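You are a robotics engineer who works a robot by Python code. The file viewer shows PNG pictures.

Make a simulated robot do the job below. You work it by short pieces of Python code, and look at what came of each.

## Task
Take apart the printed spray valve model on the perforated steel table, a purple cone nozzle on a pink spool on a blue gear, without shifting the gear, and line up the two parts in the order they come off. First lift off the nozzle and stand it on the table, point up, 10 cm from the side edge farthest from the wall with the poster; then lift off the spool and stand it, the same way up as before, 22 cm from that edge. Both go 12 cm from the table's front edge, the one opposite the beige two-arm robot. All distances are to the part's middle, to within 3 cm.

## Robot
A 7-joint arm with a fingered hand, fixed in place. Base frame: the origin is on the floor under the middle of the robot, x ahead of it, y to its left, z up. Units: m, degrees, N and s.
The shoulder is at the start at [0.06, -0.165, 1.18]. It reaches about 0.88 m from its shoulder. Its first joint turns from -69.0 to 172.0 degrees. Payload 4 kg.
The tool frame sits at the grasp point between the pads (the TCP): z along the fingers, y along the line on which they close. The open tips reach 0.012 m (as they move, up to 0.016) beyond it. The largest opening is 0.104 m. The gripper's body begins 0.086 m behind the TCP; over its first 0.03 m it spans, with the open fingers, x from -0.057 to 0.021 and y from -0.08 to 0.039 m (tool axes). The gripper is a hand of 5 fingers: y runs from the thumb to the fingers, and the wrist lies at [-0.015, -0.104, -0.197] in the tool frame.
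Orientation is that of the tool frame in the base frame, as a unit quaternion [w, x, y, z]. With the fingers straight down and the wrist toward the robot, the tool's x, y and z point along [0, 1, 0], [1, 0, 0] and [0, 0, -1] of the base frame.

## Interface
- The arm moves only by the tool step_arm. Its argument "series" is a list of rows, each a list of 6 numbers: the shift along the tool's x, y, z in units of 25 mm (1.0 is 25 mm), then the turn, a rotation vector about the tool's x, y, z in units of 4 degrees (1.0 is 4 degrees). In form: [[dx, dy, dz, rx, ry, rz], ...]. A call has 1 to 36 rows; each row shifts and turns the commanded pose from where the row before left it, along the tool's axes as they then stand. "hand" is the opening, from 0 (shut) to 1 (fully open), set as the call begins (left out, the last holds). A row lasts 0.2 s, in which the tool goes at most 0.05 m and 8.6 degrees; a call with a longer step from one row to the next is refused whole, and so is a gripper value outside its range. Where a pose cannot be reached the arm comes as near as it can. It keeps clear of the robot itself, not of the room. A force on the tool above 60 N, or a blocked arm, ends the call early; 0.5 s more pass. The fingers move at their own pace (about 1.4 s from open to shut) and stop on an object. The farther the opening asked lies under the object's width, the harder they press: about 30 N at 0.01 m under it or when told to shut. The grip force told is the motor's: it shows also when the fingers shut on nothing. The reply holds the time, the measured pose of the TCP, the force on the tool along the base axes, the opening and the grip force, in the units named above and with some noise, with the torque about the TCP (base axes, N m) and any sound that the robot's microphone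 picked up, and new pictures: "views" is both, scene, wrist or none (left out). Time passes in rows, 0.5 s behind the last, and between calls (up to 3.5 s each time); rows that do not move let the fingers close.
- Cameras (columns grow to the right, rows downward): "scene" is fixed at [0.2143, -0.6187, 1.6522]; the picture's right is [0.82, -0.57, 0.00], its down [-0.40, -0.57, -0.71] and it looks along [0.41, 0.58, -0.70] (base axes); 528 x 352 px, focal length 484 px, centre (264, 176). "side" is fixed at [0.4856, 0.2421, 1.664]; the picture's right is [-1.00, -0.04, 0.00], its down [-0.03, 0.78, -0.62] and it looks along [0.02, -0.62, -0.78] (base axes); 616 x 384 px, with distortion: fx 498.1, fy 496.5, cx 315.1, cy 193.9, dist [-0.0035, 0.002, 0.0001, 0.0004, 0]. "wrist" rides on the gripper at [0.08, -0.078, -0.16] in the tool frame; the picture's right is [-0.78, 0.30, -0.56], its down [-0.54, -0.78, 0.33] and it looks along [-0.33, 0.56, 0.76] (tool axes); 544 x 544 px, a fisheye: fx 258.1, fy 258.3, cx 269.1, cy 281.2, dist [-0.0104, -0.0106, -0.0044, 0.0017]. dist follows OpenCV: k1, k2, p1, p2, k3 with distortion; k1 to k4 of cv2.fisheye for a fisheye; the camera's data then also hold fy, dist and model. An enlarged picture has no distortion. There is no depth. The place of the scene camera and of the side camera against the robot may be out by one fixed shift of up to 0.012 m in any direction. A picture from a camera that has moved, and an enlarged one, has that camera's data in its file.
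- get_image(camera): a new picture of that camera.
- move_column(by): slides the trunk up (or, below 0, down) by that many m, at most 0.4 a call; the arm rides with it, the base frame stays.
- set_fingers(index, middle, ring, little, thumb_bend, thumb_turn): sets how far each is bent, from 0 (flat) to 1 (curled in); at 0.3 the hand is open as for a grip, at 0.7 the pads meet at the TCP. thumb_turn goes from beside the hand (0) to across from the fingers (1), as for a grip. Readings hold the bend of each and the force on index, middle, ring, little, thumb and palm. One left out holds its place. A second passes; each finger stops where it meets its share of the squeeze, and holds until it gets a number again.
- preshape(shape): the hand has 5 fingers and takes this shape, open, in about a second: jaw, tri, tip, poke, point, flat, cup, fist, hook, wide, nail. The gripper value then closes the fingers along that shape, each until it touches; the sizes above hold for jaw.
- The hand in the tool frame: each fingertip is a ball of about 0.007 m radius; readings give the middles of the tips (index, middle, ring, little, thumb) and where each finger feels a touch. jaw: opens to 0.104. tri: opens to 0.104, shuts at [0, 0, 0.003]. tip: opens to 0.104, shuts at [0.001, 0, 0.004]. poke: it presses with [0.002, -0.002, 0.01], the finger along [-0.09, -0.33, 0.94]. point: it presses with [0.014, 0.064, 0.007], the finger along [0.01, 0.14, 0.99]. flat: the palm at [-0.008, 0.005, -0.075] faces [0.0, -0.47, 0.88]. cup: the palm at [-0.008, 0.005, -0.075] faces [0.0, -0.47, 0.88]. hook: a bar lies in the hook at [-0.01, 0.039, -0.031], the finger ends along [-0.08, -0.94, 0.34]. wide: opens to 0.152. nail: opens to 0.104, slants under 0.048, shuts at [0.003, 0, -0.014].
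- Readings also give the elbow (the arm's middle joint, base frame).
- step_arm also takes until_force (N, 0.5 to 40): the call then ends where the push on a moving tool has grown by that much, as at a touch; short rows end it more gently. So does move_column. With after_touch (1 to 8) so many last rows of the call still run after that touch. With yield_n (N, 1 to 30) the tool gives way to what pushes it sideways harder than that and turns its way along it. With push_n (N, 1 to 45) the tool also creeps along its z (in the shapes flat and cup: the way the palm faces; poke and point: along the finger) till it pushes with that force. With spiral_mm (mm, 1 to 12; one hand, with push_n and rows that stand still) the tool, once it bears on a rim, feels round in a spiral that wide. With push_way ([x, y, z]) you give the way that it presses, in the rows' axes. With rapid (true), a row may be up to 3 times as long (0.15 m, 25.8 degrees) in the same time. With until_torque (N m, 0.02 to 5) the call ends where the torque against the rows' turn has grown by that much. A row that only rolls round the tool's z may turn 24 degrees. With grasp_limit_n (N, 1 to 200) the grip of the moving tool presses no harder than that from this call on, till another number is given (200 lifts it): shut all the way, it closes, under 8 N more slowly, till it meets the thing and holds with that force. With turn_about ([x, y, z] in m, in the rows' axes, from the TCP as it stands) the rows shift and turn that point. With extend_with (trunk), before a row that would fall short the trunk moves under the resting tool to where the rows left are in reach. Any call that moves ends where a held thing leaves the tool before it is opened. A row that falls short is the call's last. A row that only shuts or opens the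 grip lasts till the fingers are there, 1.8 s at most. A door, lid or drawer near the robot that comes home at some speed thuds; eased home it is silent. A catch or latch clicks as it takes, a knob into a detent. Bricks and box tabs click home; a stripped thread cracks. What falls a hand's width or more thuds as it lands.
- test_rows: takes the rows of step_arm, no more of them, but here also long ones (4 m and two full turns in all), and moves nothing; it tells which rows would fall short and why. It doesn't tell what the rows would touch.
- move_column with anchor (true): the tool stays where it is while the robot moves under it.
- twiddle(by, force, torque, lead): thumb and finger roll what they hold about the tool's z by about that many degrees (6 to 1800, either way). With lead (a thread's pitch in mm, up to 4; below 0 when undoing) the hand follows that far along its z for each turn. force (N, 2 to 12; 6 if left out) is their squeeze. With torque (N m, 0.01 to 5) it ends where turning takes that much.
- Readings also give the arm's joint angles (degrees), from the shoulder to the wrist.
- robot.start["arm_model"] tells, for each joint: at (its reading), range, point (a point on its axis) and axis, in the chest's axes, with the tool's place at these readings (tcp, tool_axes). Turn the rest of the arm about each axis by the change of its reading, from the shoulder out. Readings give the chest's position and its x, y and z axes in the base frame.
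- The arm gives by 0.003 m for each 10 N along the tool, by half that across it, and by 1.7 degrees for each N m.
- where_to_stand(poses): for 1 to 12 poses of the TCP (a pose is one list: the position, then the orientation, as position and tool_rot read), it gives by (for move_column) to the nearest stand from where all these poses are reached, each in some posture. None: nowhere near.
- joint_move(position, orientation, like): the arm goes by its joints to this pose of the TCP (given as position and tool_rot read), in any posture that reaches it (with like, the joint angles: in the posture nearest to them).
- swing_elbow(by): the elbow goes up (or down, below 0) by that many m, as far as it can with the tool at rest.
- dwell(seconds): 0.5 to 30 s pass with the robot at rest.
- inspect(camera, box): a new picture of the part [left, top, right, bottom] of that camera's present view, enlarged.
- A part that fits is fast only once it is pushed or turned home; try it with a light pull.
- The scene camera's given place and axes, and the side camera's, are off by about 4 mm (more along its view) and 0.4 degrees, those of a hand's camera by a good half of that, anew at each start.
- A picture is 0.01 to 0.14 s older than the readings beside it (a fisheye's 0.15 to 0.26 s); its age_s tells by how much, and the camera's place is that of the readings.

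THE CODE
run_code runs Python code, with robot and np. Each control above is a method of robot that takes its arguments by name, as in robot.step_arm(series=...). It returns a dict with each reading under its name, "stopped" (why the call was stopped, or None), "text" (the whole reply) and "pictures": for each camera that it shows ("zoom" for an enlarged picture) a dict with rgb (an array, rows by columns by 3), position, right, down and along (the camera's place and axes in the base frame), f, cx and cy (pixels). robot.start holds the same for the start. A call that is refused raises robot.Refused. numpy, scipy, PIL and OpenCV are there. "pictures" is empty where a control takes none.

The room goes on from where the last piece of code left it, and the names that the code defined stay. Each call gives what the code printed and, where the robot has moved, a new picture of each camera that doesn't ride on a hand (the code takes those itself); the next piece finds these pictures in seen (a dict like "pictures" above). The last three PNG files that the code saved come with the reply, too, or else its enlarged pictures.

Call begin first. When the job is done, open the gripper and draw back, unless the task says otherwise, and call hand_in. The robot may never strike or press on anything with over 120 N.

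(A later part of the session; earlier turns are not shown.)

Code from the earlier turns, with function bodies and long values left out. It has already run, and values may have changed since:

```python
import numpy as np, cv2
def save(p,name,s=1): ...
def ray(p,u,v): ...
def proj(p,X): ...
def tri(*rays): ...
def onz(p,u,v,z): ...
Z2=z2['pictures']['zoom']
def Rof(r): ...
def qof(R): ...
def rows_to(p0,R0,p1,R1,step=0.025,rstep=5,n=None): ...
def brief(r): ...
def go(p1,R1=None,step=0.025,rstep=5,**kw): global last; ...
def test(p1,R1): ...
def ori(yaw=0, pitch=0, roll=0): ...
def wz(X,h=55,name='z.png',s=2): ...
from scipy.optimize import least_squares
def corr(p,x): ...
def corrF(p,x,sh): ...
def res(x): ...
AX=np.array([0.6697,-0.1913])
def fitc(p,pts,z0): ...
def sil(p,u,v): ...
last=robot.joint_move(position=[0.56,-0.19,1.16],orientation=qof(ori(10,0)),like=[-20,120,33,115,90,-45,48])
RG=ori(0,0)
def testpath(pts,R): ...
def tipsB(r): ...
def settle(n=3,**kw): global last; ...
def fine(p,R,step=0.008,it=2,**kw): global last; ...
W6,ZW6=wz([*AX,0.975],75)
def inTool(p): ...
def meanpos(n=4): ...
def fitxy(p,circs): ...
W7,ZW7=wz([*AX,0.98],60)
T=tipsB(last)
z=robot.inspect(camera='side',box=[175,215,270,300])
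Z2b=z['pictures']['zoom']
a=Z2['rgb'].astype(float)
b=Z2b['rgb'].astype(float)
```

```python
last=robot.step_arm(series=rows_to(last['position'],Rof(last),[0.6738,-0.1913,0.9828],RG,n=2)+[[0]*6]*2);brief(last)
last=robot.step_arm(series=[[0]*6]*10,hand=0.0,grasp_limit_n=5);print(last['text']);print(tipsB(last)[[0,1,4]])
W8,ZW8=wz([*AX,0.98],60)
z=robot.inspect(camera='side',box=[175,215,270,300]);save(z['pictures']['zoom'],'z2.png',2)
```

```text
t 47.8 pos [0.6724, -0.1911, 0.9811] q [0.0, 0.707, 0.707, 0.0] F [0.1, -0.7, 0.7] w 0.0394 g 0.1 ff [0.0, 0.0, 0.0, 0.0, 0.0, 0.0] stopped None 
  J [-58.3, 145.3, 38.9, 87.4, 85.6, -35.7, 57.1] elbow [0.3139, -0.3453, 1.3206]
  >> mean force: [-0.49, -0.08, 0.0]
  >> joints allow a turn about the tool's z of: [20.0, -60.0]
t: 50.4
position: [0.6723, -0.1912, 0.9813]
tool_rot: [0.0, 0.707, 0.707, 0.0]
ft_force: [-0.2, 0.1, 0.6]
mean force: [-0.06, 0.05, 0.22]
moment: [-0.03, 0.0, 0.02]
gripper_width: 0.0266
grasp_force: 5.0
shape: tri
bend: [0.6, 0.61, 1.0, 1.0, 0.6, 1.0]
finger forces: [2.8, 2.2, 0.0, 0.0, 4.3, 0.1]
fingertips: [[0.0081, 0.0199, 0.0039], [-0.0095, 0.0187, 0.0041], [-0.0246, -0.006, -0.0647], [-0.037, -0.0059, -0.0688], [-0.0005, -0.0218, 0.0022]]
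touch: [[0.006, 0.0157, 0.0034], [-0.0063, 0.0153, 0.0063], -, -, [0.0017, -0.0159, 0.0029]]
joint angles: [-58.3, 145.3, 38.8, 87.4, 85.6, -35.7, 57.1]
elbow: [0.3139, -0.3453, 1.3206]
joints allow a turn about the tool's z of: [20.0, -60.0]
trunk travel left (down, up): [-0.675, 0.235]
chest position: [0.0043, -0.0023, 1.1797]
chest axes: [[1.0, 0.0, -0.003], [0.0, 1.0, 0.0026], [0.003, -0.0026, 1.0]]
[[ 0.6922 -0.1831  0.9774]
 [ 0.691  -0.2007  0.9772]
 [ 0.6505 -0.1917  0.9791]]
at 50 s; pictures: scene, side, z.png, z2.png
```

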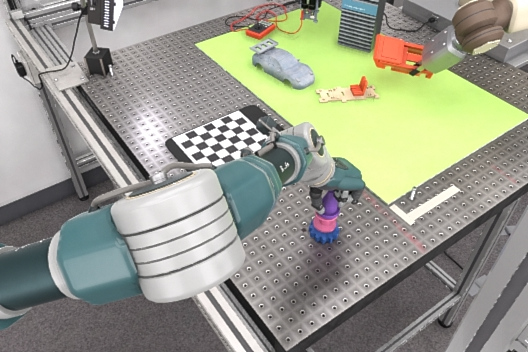

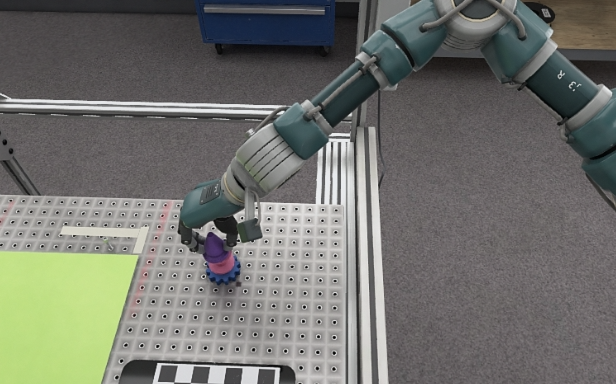

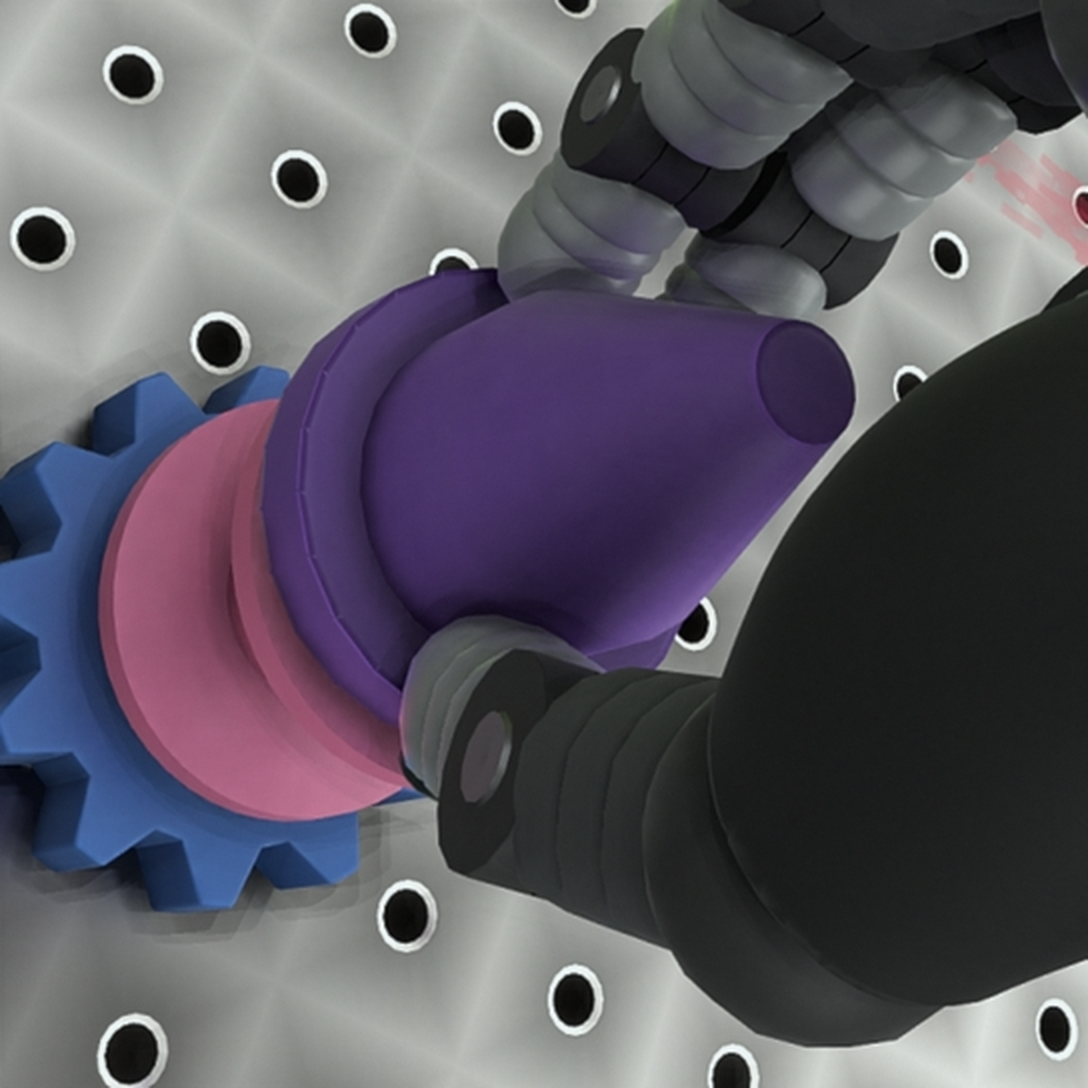

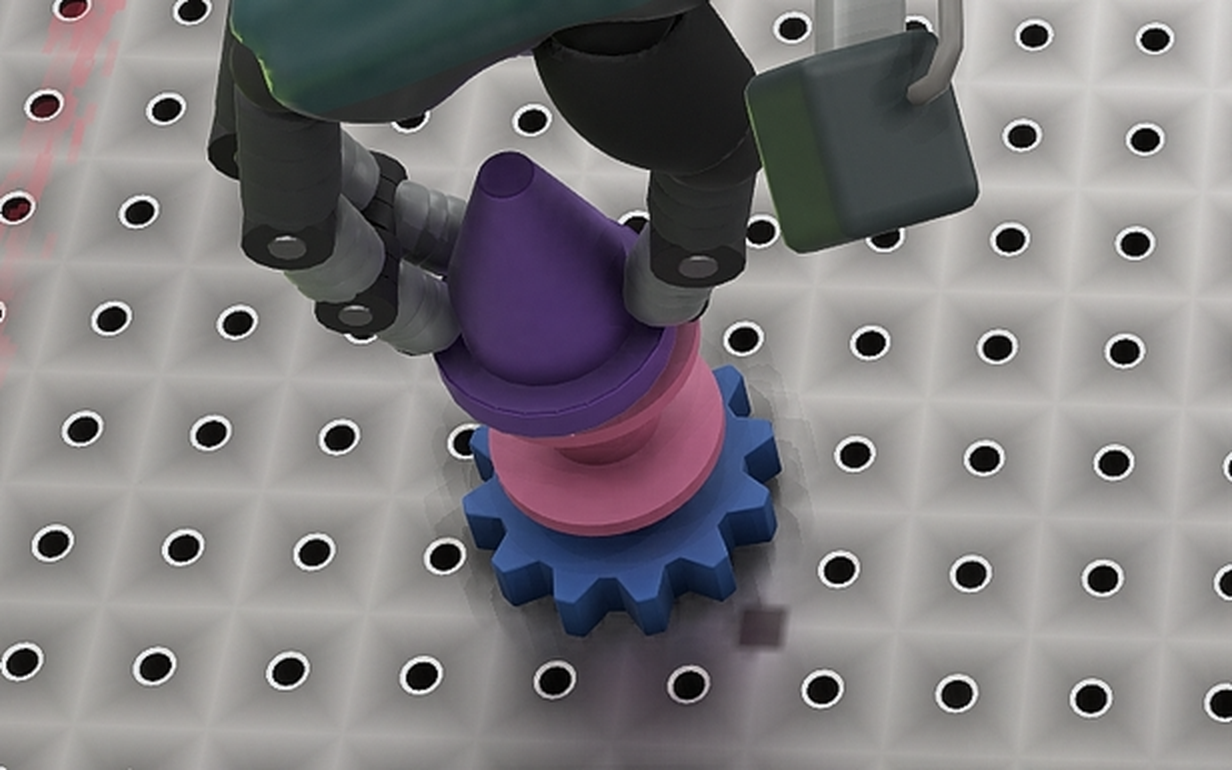

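```python
zg=last['position'][2]
last=robot.step_arm(series=[[0,0,-0.08,0,0,0]]*3+[[0,0,-0.16,0,0,0]]*6+[[0]*6]*2);print(last['text'])
z=robot.inspect(camera='side',box=[165,200,275,300]);save(z['pictures']['zoom'],'z2.png',2)
z=robot.inspect(camera='scene',box=[285,160,375,250]);save(z['pictures']['zoom'],'z3.png',2)
```

```text
t: 53.0
position: [0.6721, -0.1928, 1.0115]
tool_rot: [0.0, 0.707, 0.707, 0.0]
ft_force: [-0.3, -0.4, -0.2]
mean force: [-0.01, 0.02, -0.38]
moment: [0.01, 0.0, 0.02]
gripper_width: 0.0264
grasp_force: 5.5
shape: tri
bend: [0.6, 0.61, 1.0, 1.0, 0.6, 1.0]
finger forces: [2.6, 1.7, 0.1, 0.0, 4.0, 0.1]
fingertips: [[0.0087, 0.0199, 0.0048], [-0.0095, 0.0187, 0.0041], [-0.0246, -0.006, -0.0647], [-0.037, -0.0059, -0.0688], [-0.0005, -0.0218, 0.0022]]
touch: [[0.0061, 0.0156, 0.0046], [-0.0063, 0.0145, 0.0038], -, -, [0.0013, -0.0163, 0.0034]]
joint angles: [-55.5, 144.7, 40.2, 87.1, 89.7, -38.7, 53.0]
elbow: [0.3041, -0.3528, 1.327]
joints allow a turn about the tool's z of: [30.0, -60.0]
trunk travel left (down, up): [-0.675, 0.235]
chest position: [0.0043, -0.0023, 1.1797]
chest axes: [[1.0, 0.0, -0.003], [0.0, 1.0, 0.0026], [0.003, -0.0026, 1.0]]
at 53 s; pictures: scene, side, z2.png, z3.png
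```

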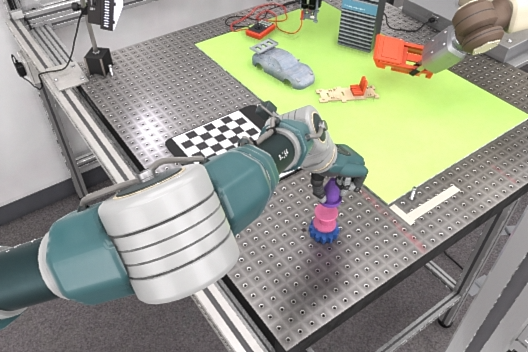

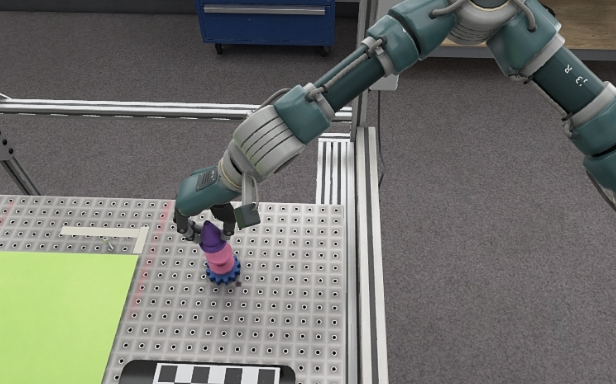

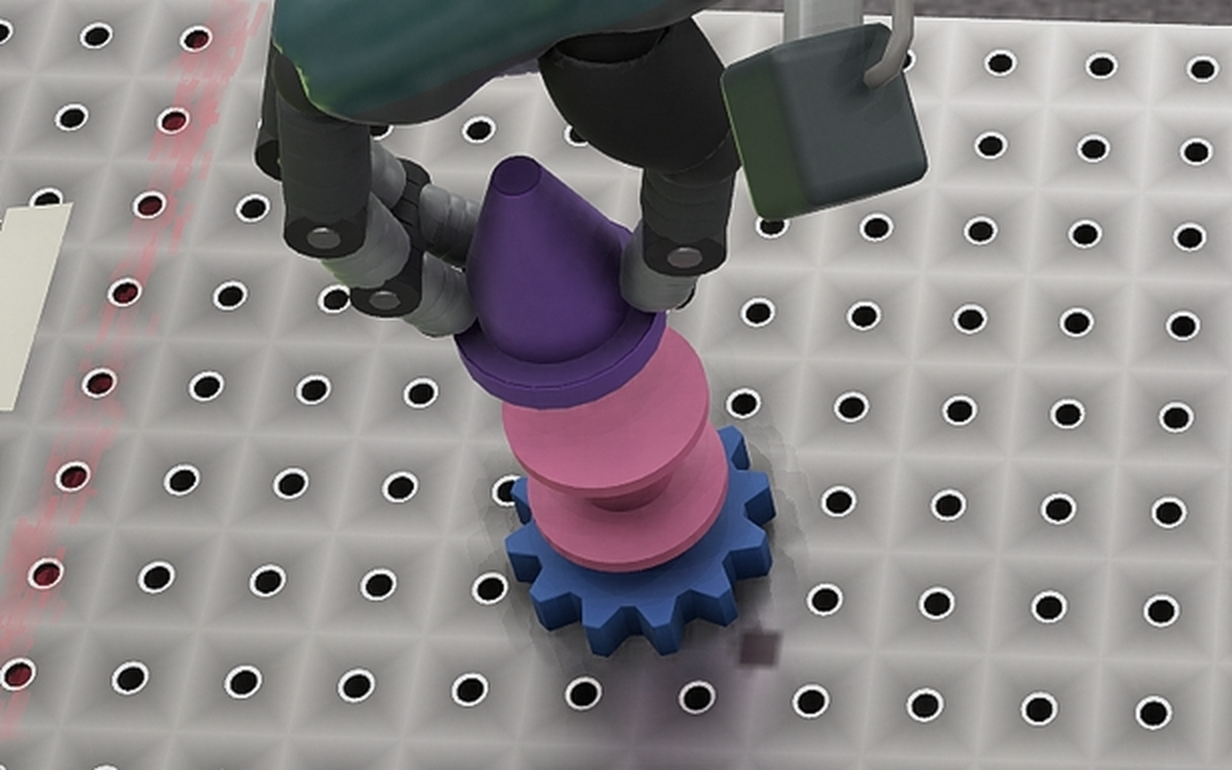

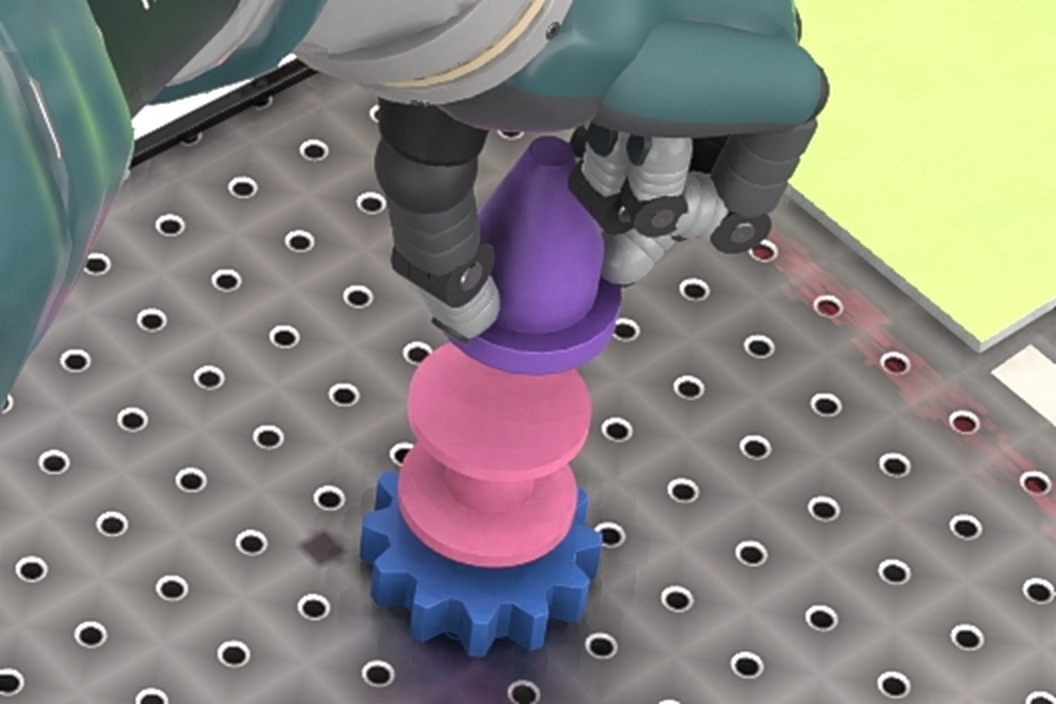

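```python
PN=np.array([0.579,-0.2425]);PS=np.array([0.579,-0.1225])
go([0.672,-0.193,1.03],RG,step=0.008)
go([*PN,1.03],RG,step=0.01)
fine([*PN,0.932],RG,step=0.008)
z=robot.inspect(camera='side',box=[190,180,320,290]);save(z['pictures']['zoom'],'z2.png',2)
W9,ZW9=wz([*PN,0.93],70)
```

```text
t 54.2 pos [0.6721, -0.1913, 1.031] q [0.001, 0.707, 0.707, 0.001] F [-1.0, -0.7, -0.3] w 0.0256 g 5.0 ff [2.8, 1.5, 0.1, 0.0, 4.2, 0.1] stopped None 
  J [-54.1, 144.5, 41.2, 86.6, 92.1, -40.5, 50.7] elbow [0.2975, -0.3515, 1.3349]
  >> touch: [[0.0074, 0.0157, 0.0054], [-0.0065, 0.0134, 0.0046], -, -, [0.0017, -0.0166, 0.0028]]
  >> joints allow a turn about the tool's z of: [30.0, -60.0]
t 56.7 pos [0.5792, -0.2431, 1.03] q [0.002, 0.707, 0.707, -0.002] F [-0.1, 0.3, 0.8] w 0.0256 g 5.4 ff [2.8, 1.6, 0.0, 0.0, 4.2, 0.0] stopped None 
  J [-41.9, 129.0, 34.4, 107.2, 81.3, -43.6, 56.2] elbow [0.2211, -0.4225, 1.3369]
  >> touch: [[0.0072, 0.0158, 0.0045], [-0.0058, 0.0136, 0.0036], -, -, [0.0012, -0.0159, 0.0029]]
  >> joints allow a turn about the tool's z of: [90.0, -120.0]
t 61.0 pos [0.5783, -0.2423, 0.9315] q [0.0, 0.706, 0.708, 0.001] F [0.0, 0.5, 1.0] w 0.0256 g 5.0 ff [3.0, 1.6, 0.0, 0.0, 4.4, 0.0] stopped None 
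  J [-54.6, 129.6, 32.9, 107.3, 62.5, -36.2, 71.7] elbow [0.2517, -0.4213, 1.2993]
  >> mean force: [-0.31, -0.18, -0.22]
  >> touch: [[0.0073, 0.0161, 0.0057], [-0.0061, 0.0137, 0.0044], -, -, [0.0012, -0.0162, 0.0026]]
  >> joints allow a turn about the tool's z of: [70.0, -10.0]
at 61 s; pictures: scene, side, z2.png, z.png
```

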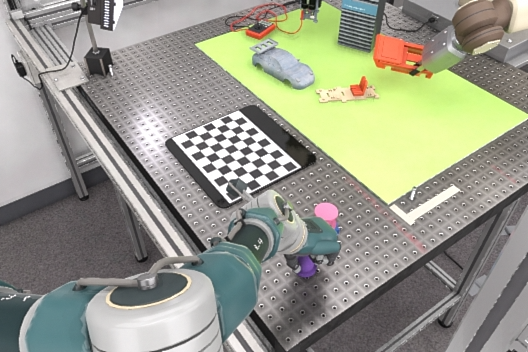

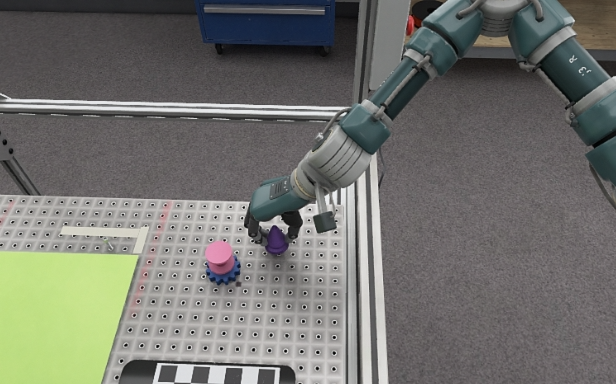

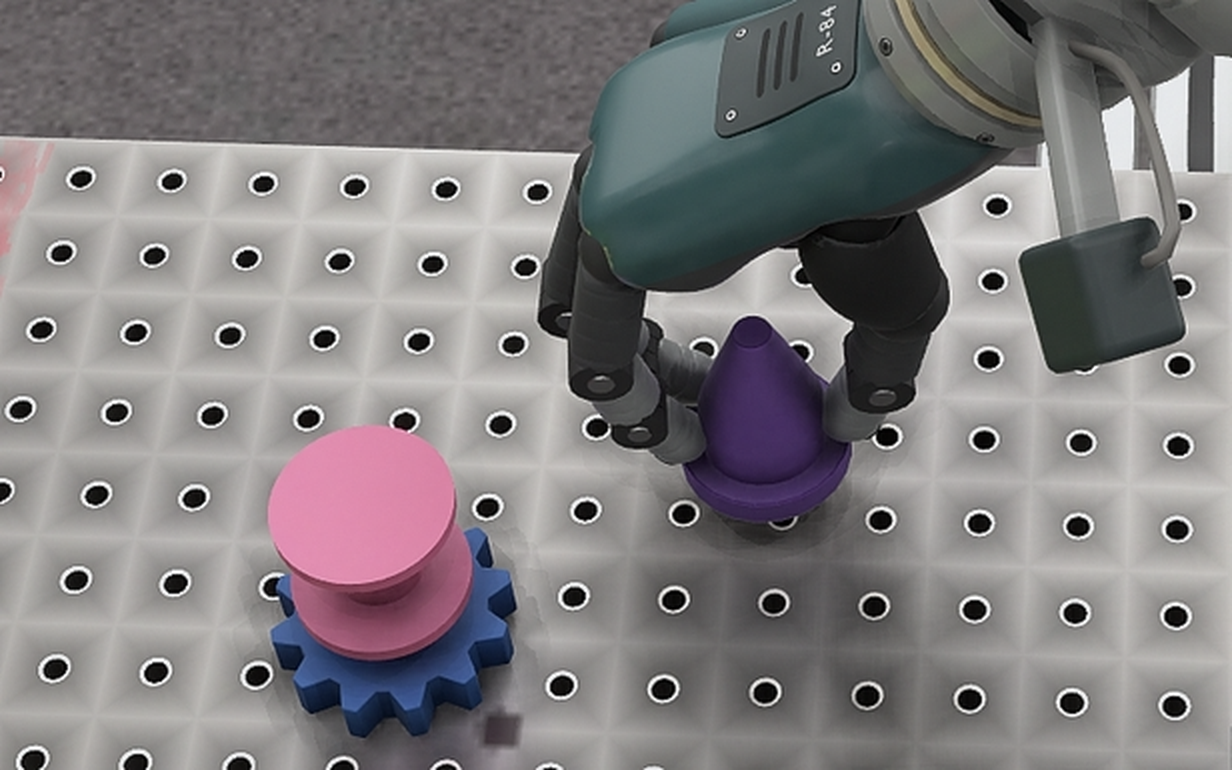

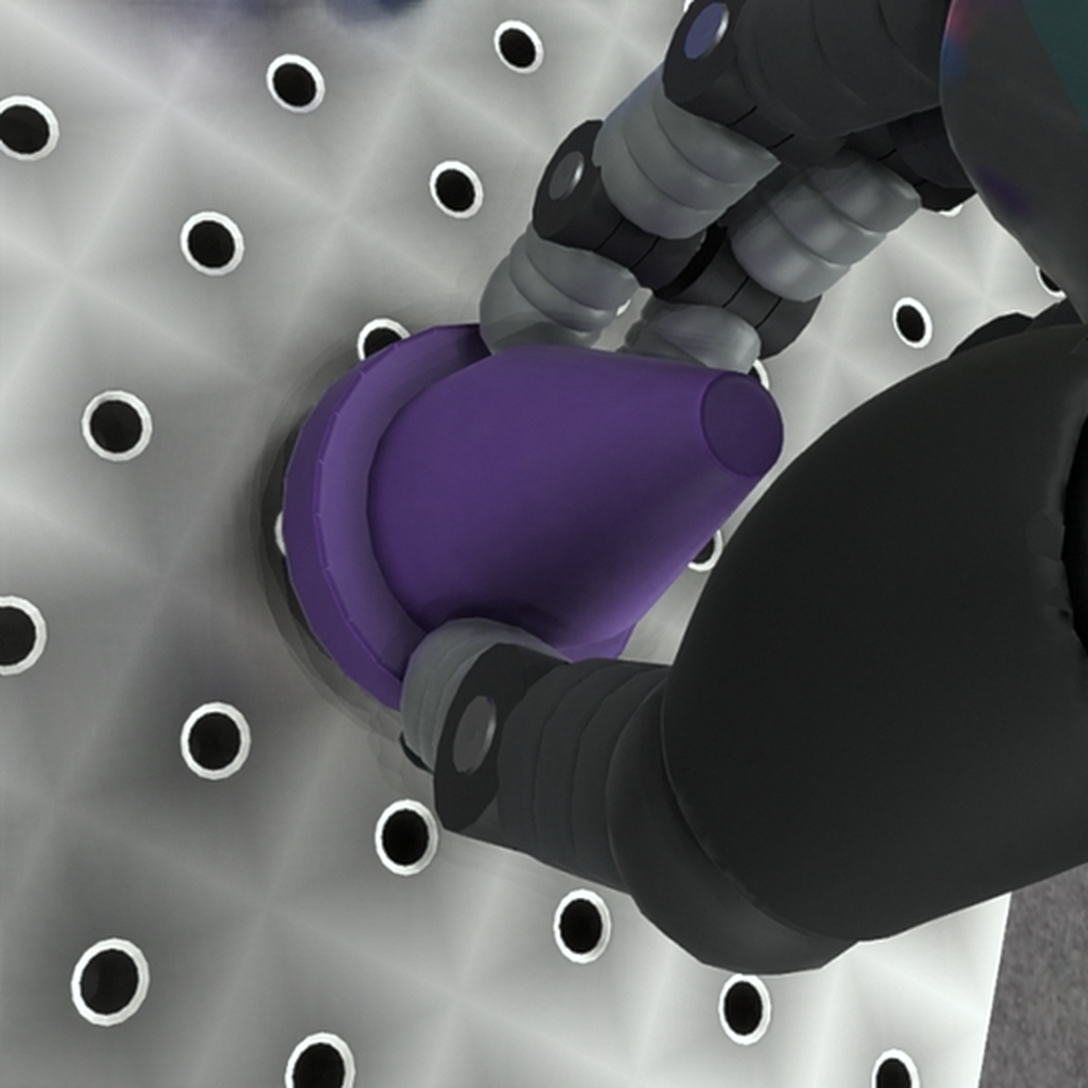

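```python
last=robot.step_arm(series=[[0,0,0.04,0,0,0]]*14,until_force=2);brief(last)
last=robot.dwell(seconds=0.6);brief(last)
```

```text
t 64.2 pos [0.5794, -0.2411, 0.9196] q [0.0, 0.706, 0.708, 0.002] F [0.4, 0.9, 0.2] w 0.0268 g 5.1 ff [2.6, 2.2, 0.0, 0.0, 3.9, 0.0] stopped None 
  J [-56.7, 129.7, 33.3, 107.0, 59.6, -35.7, 73.9] elbow [0.257, -0.419, 1.29]
  >> touch: [[0.0061, 0.0152, 0.005], [-0.009, 0.0153, 0.0055], -, -, [0.0011, -0.0158, 0.0034]]
  >> joints allow a turn about the tool's z of: [70.0, -10.0]
t 64.8 pos [0.5795, -0.2415, 0.9197] q [0.0, 0.706, 0.708, 0.001] F [0.3, 0.0, -0.2] w 0.0268 g 4.7 ff [2.3, 1.9, 0.1, 0.0, 3.8, 0.0] stopped None 
  J [-56.7, 129.7, 33.2, 106.9, 59.9, -35.7, 73.7] elbow [0.257, -0.419, 1.29]
  >> mean force: [0.04, -0.39, 0.63]
  >> touch: [[0.0061, 0.0164, 0.004], [-0.007, 0.0143, 0.004], -, -, [0.0008, -0.0155, 0.0032]]
at 65 s; pictures: scene, side
```

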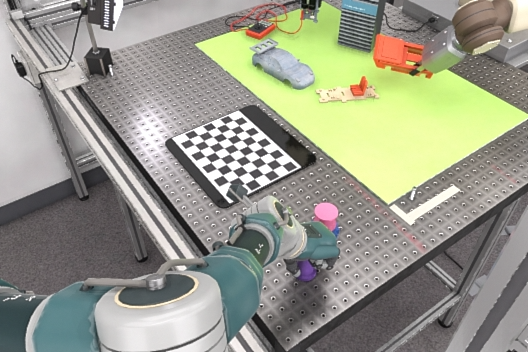

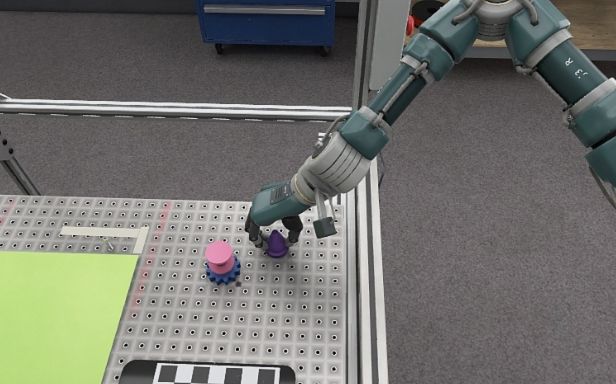

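```python
last=robot.step_arm(series=[[0,0,0.02,0,0,0]]*3,until_force=1.5);brief(last)
last=robot.dwell(seconds=0.8);brief(last)
```

```text
t 66.1 pos [0.579, -0.2415, 0.9196] q [0.0, 0.706, 0.708, 0.002] F [0.2, 0.2, 0.5] w 0.0264 g 5.1 ff [3.1, 1.6, 0.1, 0.0, 4.3, 0.0] stopped stopped in row 3: the force on the tool changed by as much as was asked; the commanded pose now lies on the row's line, as far along as the tool got 
  J [-56.7, 129.7, 33.2, 107.0, 59.8, -35.7, 73.8] elbow [0.257, -0.419, 1.29]
  >> touch: [[0.006, 0.0172, 0.006], [-0.0058, 0.0138, 0.0039], -, -, [0.0014, -0.0159, 0.0034]]
  >> joints allow a turn about the tool's z of: [70.0, -10.0]
  >> stopped in row 3: the force on the tool changed by as much as was asked; the commanded pose now lies on the row's line, as far along as the tool got
t 66.9 pos [0.5792, -0.2416, 0.9197] q [0.0, 0.706, 0.708, 0.002] F [0.1, 0.3, -0.3] w 0.0283 g 4.7 ff [2.7, 1.9, 0.1, 0.0, 4.0, 0.0] stopped None 
  J [-56.7, 129.7, 33.2, 107.0, 59.8, -35.7, 73.8] elbow [0.257, -0.419, 1.29]
  >> mean force: [-0.02, 0.24, -0.14]
  >> touch: [[0.007, 0.016, 0.0039], [-0.0059, 0.0143, 0.0042], -, -, [0.0007, -0.0161, 0.0033]]
at 67 s; pictures: scene, side
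```

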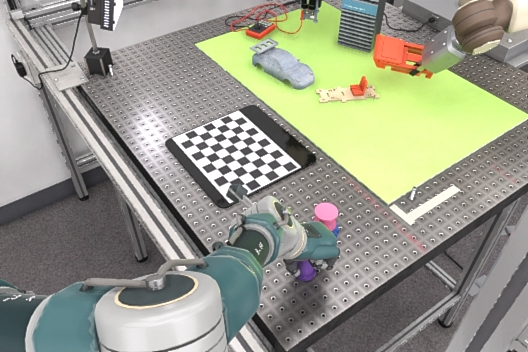

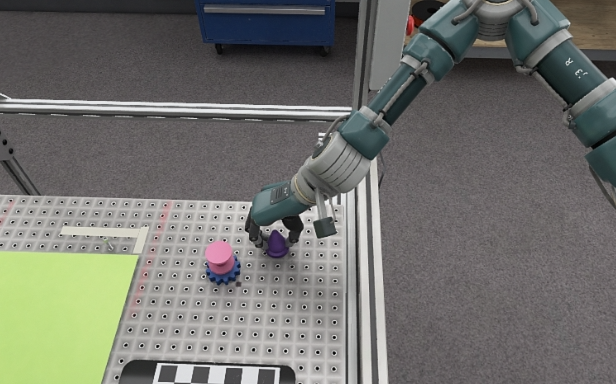

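```python
last=robot.step_arm(series=[[0,0,0.02,0,0,0]]*4+[[0]*6]*5);brief(last)
W9,ZW9=wz([*PN,0.92],70)
```

```text
t 68.7 pos [0.5788, -0.2415, 0.9201] q [0.0, 0.707, 0.707, 0.001] F [-1.1, -0.2, 3.0] w 0.0278 g 4.5 ff [2.4, 4.0, 0.1, 0.0, 4.9, 0.0] stopped None 
  J [-56.9, 129.7, 33.4, 106.9, 59.3, -35.7, 74.2] elbow [0.2568, -0.4212, 1.2874]
  >> mean force: [0.2, -0.27, 3.21]
  >> touch: [[0.0057, 0.0171, 0.0074], [-0.0085, 0.0149, 0.0072], -, -, [0.0001, -0.016, 0.0024]]
  >> joints allow a turn about the tool's z of: [70.0, -10.0]
at 69 s; pictures: scene, side, z.png
```

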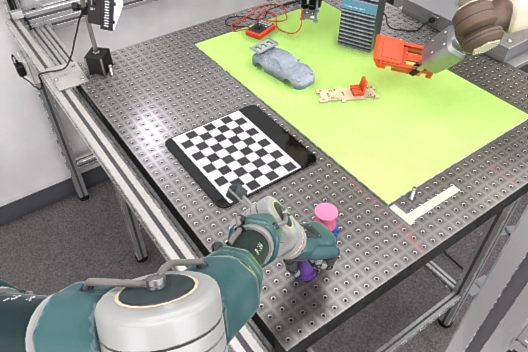

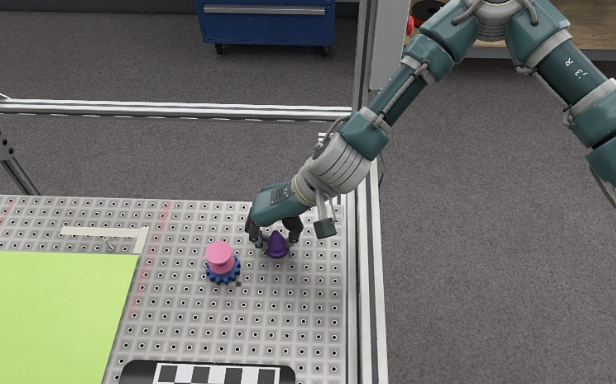

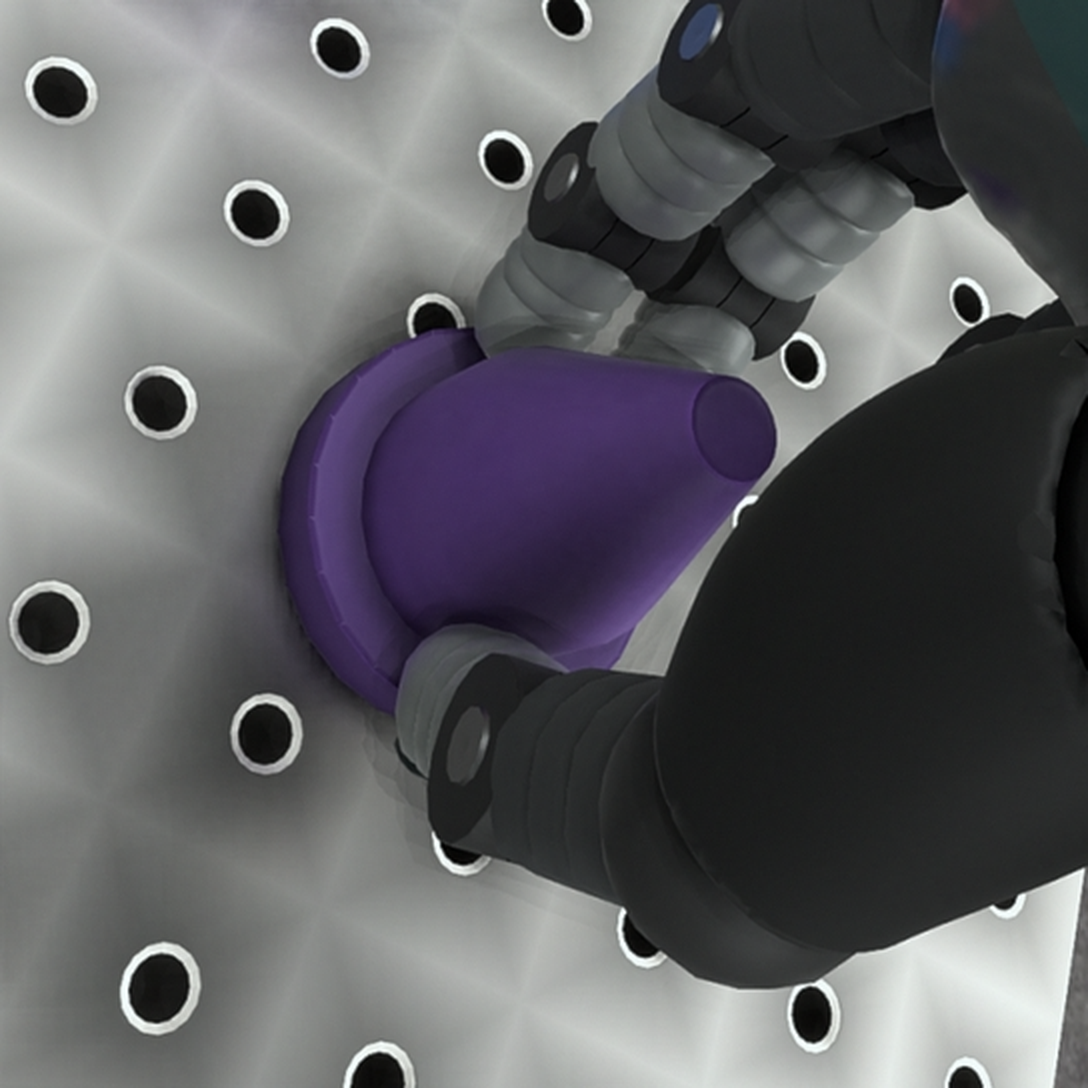

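```python
last=robot.step_arm(series=[[0,0,-0.03,0,0,0]]*2+[[0]*6]*3);brief(last)
settle(5,hand=0.34);brief(last)
settle(4,hand=0.45);brief(last)
go([0.579,-0.2417,0.96],RG,step=0.006)
go([0.579,-0.2417,1.03],RG,step=0.015)
z=robot.inspect(camera='side',box=[190,190,320,300]);save(z['pictures']['zoom'],'z2.png',2)
```

```text
t 70.0 pos [0.5797, -0.2418, 0.919] q [0.0, 0.707, 0.707, 0.001] F [-0.8, 0.6, 2.8] w 0.0275 g 4.8 ff [2.6, 3.5, 0.0, 0.1, 4.6, 0.1] stopped None 
  J [-56.9, 129.8, 33.2, 106.7, 59.7, -35.6, 73.8] elbow [0.2584, -0.4197, 1.2903]
  >> mean force: [-0.21, 0.57, 1.78]
  >> touch: [[0.0061, 0.018, 0.0072], [-0.0093, 0.0151, 0.0067], -, -, [-0.0004, -0.0156, 0.0028]]
  >> joints allow a turn about the tool's z of: [70.0, -10.0]
t 72.0 pos [0.5797, -0.2419, 0.919] q [0.0, 0.707, 0.707, 0.001] F [-0.5, 0.0, 2.3] w 0.0331 g 0.1 ff [0.0, 1.9, 0.0, 0.0, 0.0, 0.0] stopped None 
  J [-56.9, 129.8, 33.3, 106.8, 59.6, -35.6, 73.9] elbow [0.2584, -0.4197, 1.2903]
  >> mean force: [-0.28, 0.29, 1.97]
  >> touch: [-, [-0.0067, 0.0197, 0.0113], -, -, -]
  >> joints allow a turn about the tool's z of: [70.0, -10.0]
t 73.4 pos [0.5799, -0.2422, 0.9174] q [0.0, 0.707, 0.707, 0.001] F [1.0, 0.2, -0.6] w 0.0465 g 0.1 ff [0.0, 0.0, 0.0, 0.1, 0.0, 0.1] stopped None 
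  J [-56.9, 129.8, 33.2, 106.8, 59.6, -35.6, 73.9] elbow [0.2584, -0.4197, 1.2903]
  >> mean force: [-0.25, -0.29, 0.66]
  >> joints allow a turn about the tool's z of: [70.0, -10.0]
t 75.4 pos [0.5776, -0.2406, 0.961] q [0.0, 0.707, 0.707, -0.003] F [0.4, -0.3, -0.8] w 0.0465 g 0.0 ff [0.1, 0.1, 0.0, 0.0, 0.0, 0.0] stopped None 
  J [-50.1, 130.0, 32.3, 107.8, 68.6, -37.9, 67.3] elbow [0.2457, -0.4185, 1.3131]
  >> joints allow a turn about the tool's z of: [80.0, -10.0]
t 76.8 pos [0.5784, -0.2412, 1.0297] q [-0.002, 0.707, 0.707, 0.002] F [-0.5, -0.1, -0.9] w 0.0465 g 0.0 ff [0.0, 0.1, 0.0, 0.0, 0.1, 0.0] stopped None 
  J [-41.3, 129.4, 33.2, 107.4, 81.7, -42.3, 56.7] elbow [0.2236, -0.4207, 1.3355]
  >> joints allow a turn about the tool's z of: [90.0, -120.0]
at 77 s; pictures: scene, side, z2.png
```

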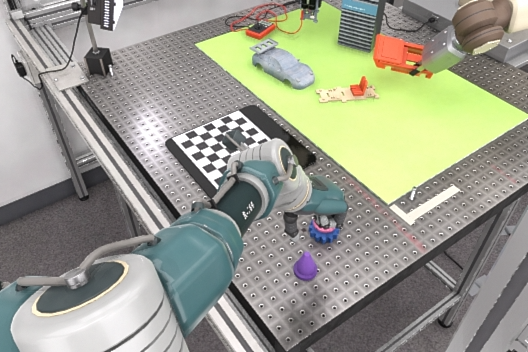

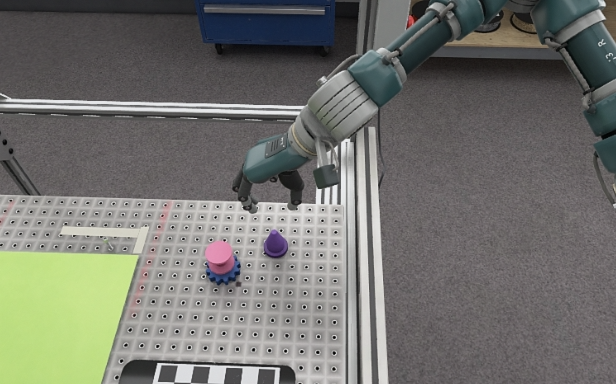

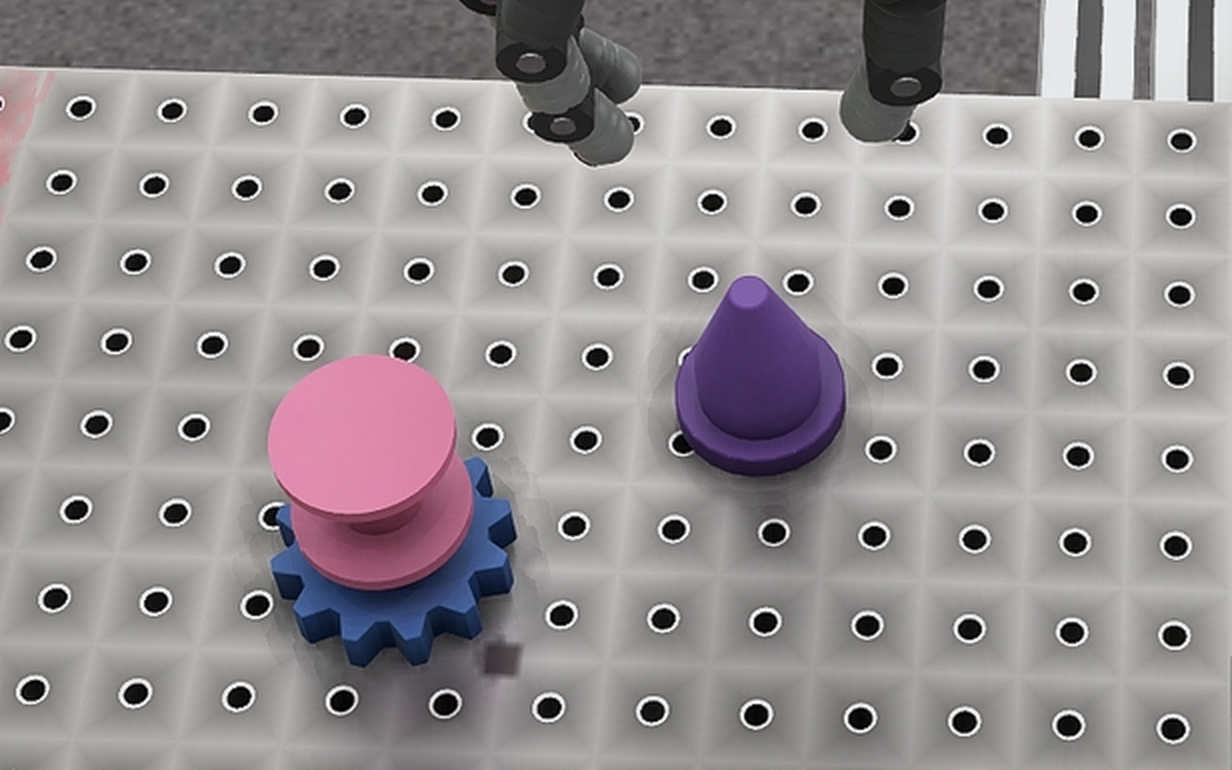

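```python
go([0.669,-0.1912,1.03],RG,step=0.015,hand=0.57)
fine([0.669,-0.1912,0.99],RG,step=0.008,it=3)
print(last['fingertips'],tipsB(last)[[0,1,4]])
W10,ZW10=wz([*AX,0.96],60)
print('TCP cam',ZW10['position']-Rof(last).apply([0.08,-0.078,-0.16]),proj(ZW10,tipsB(last)[[0,1,4]])*2)
```

```text
t 78.7 pos [0.6693, -0.1919, 1.0291] q [0.001, 0.708, 0.706, 0.0] F [-0.3, 0.4, -1.0] w 0.059 g 0.0 ff [0.0, 0.0, 0.0, 0.0, 0.1, 0.0] stopped None 
  J [-53.5, 144.3, 40.2, 87.7, 91.5, -39.9, 51.6] elbow [0.2972, -0.3501, 1.3372]
  >> joints allow a turn about the tool's z of: [30.0, -70.0]
t 81.4 pos [0.669, -0.1911, 0.9903] q [0.0, 0.708, 0.706, 0.002] F [0.6, -0.1, 0.4] w 0.059 g 0.1 ff [0.0, 0.0, 0.0, 0.0, 0.0, 0.0] stopped None 
  J [-56.9, 145.3, 38.3, 88.2, 86.7, -36.0, 56.9] elbow [0.3088, -0.3464, 1.3221]
  >> mean force: [0.09, -0.01, 0.31]
  >> joints allow a turn about the tool's z of: [30.0, -60.0]
[[0.0095, 0.0366, 0.0037], [-0.0094, 0.0363, 0.0042], [-0.0259, -0.0072, -0.0563], [-0.0358, -0.0077, -0.0625], [0.0002, -0.0384, 0.0032]] [[ 0.7056 -0.1817  0.9867]
 [ 0.7053 -0.2006  0.9862]
 [ 0.6306 -0.1908  0.987 ]]
TCP cam [ 0.6695 -0.1918  0.9901] [[747.4641  92.499 ]
 [886.3086 193.0592]
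 [560.647  868.774 ]]
at 81 s; pictures: scene, side, z.png
```

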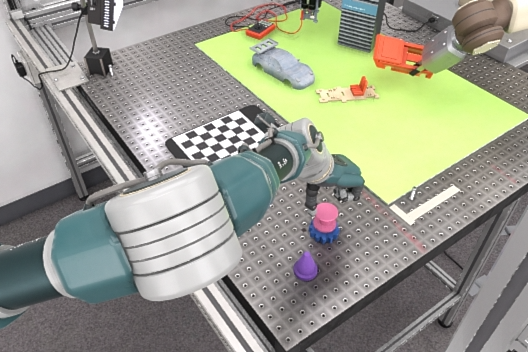

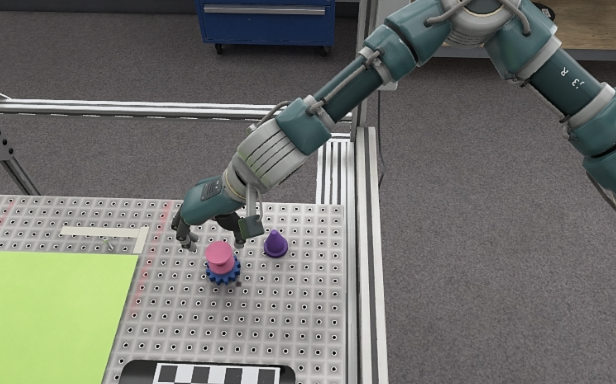

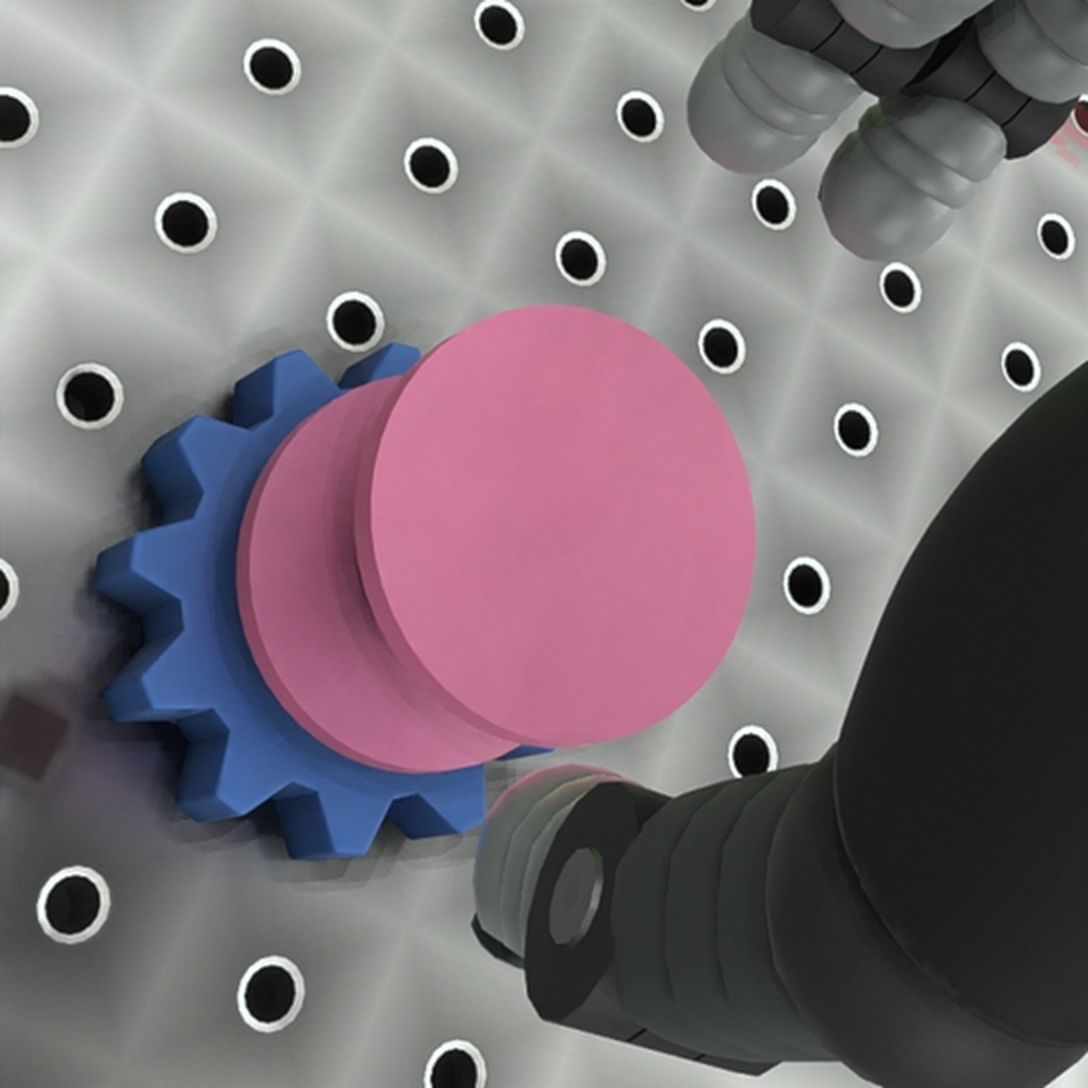

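```python
top=[(555,305),(460,335),(390,420),(371,520),(400,630),(470,710),(570,746),(670,714),(735,635),(755,535),(730,420),(650,332)]
def fit3(p,pts,z):
    P=np.array([onz(p,u/2,v/2,z)[:2] for u,v in pts])
    s=least_squares(lambda x:np.linalg.norm(P-x[:2],axis=1)-x[2],[*P.mean(0),0.02]);return s.x,np.abs(s.fun).max()
for zz in [0.959,0.961,0.963]:print(zz,fit3(ZW10,top,zz))
T=tipsB(last)
print(onz(ZW10,752/2,110/2,T[0,2])-T[0],onz(ZW10,886/2,196/2,T[1,2])-T[1],onz(ZW10,560/2,852/2,T[4,2])-T[4], onz(ZW10,27/2,737/2,.9))
fine([0.6693,-0.1912,0.9618],RG,step=0.004,it=3)
print(last['fingertips'],tipsB(last)[[0,1,4]])
W11,ZW11=wz([*AX,0.955],65)
z=robot.inspect(camera='side',box=[175,215,270,300]);save(z['pictures']['zoom'],'z2.png',2)
z=robot.inspect(camera='scene',box=[285,180,365,250]);save(z['pictures']['zoom'],'z3.png',2)
```

```text
0.959 (array([ 0.6689, -0.1924,  0.0223]), np.float64(0.0003427857451487014))
0.961 (array([ 0.6681, -0.1916,  0.0221]), np.float64(0.00033919824377727156))
0.963 (array([ 0.6673, -0.1908,  0.0218]), np.float64(0.0003356107424174713))
[-0.0015 -0.0011  0.    ] [-0.0003 -0.0001  0.    ] [0.0012 0.0006 0.    ] [ 0.6388 -0.1651  0.9   ]
t 85.5 pos [0.6677, -0.1898, 0.9643] q [0.0, 0.709, 0.705, -0.004] F [-0.5, -0.1, 0.6] w 0.059 g 0.0 ff [0.0, 0.0, 0.1, 0.0, 0.0, 0.0] stopped None 
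  J [-59.4, 146.3, 37.2, 87.7, 83.8, -34.3, 60.0] elbow [0.3162, -0.3459, 1.3118]
  >> mean force: [-0.37, -0.2, -0.18]
  >> joints allow a turn about the tool's z of: [20.0, -20.0]
[[0.0095, 0.0366, 0.0037], [-0.0094, 0.0363, 0.0042], [-0.0259, -0.0072, -0.0563], [-0.0358, -0.0077, -0.0625], [0.0002, -0.0384, 0.0032]] [[ 0.7043 -0.1805  0.9603]
 [ 0.7039 -0.1994  0.9599]
 [ 0.6293 -0.1894  0.9613]]
at 86 s; pictures: scene, side, z.png, z2.png, z3.png
```

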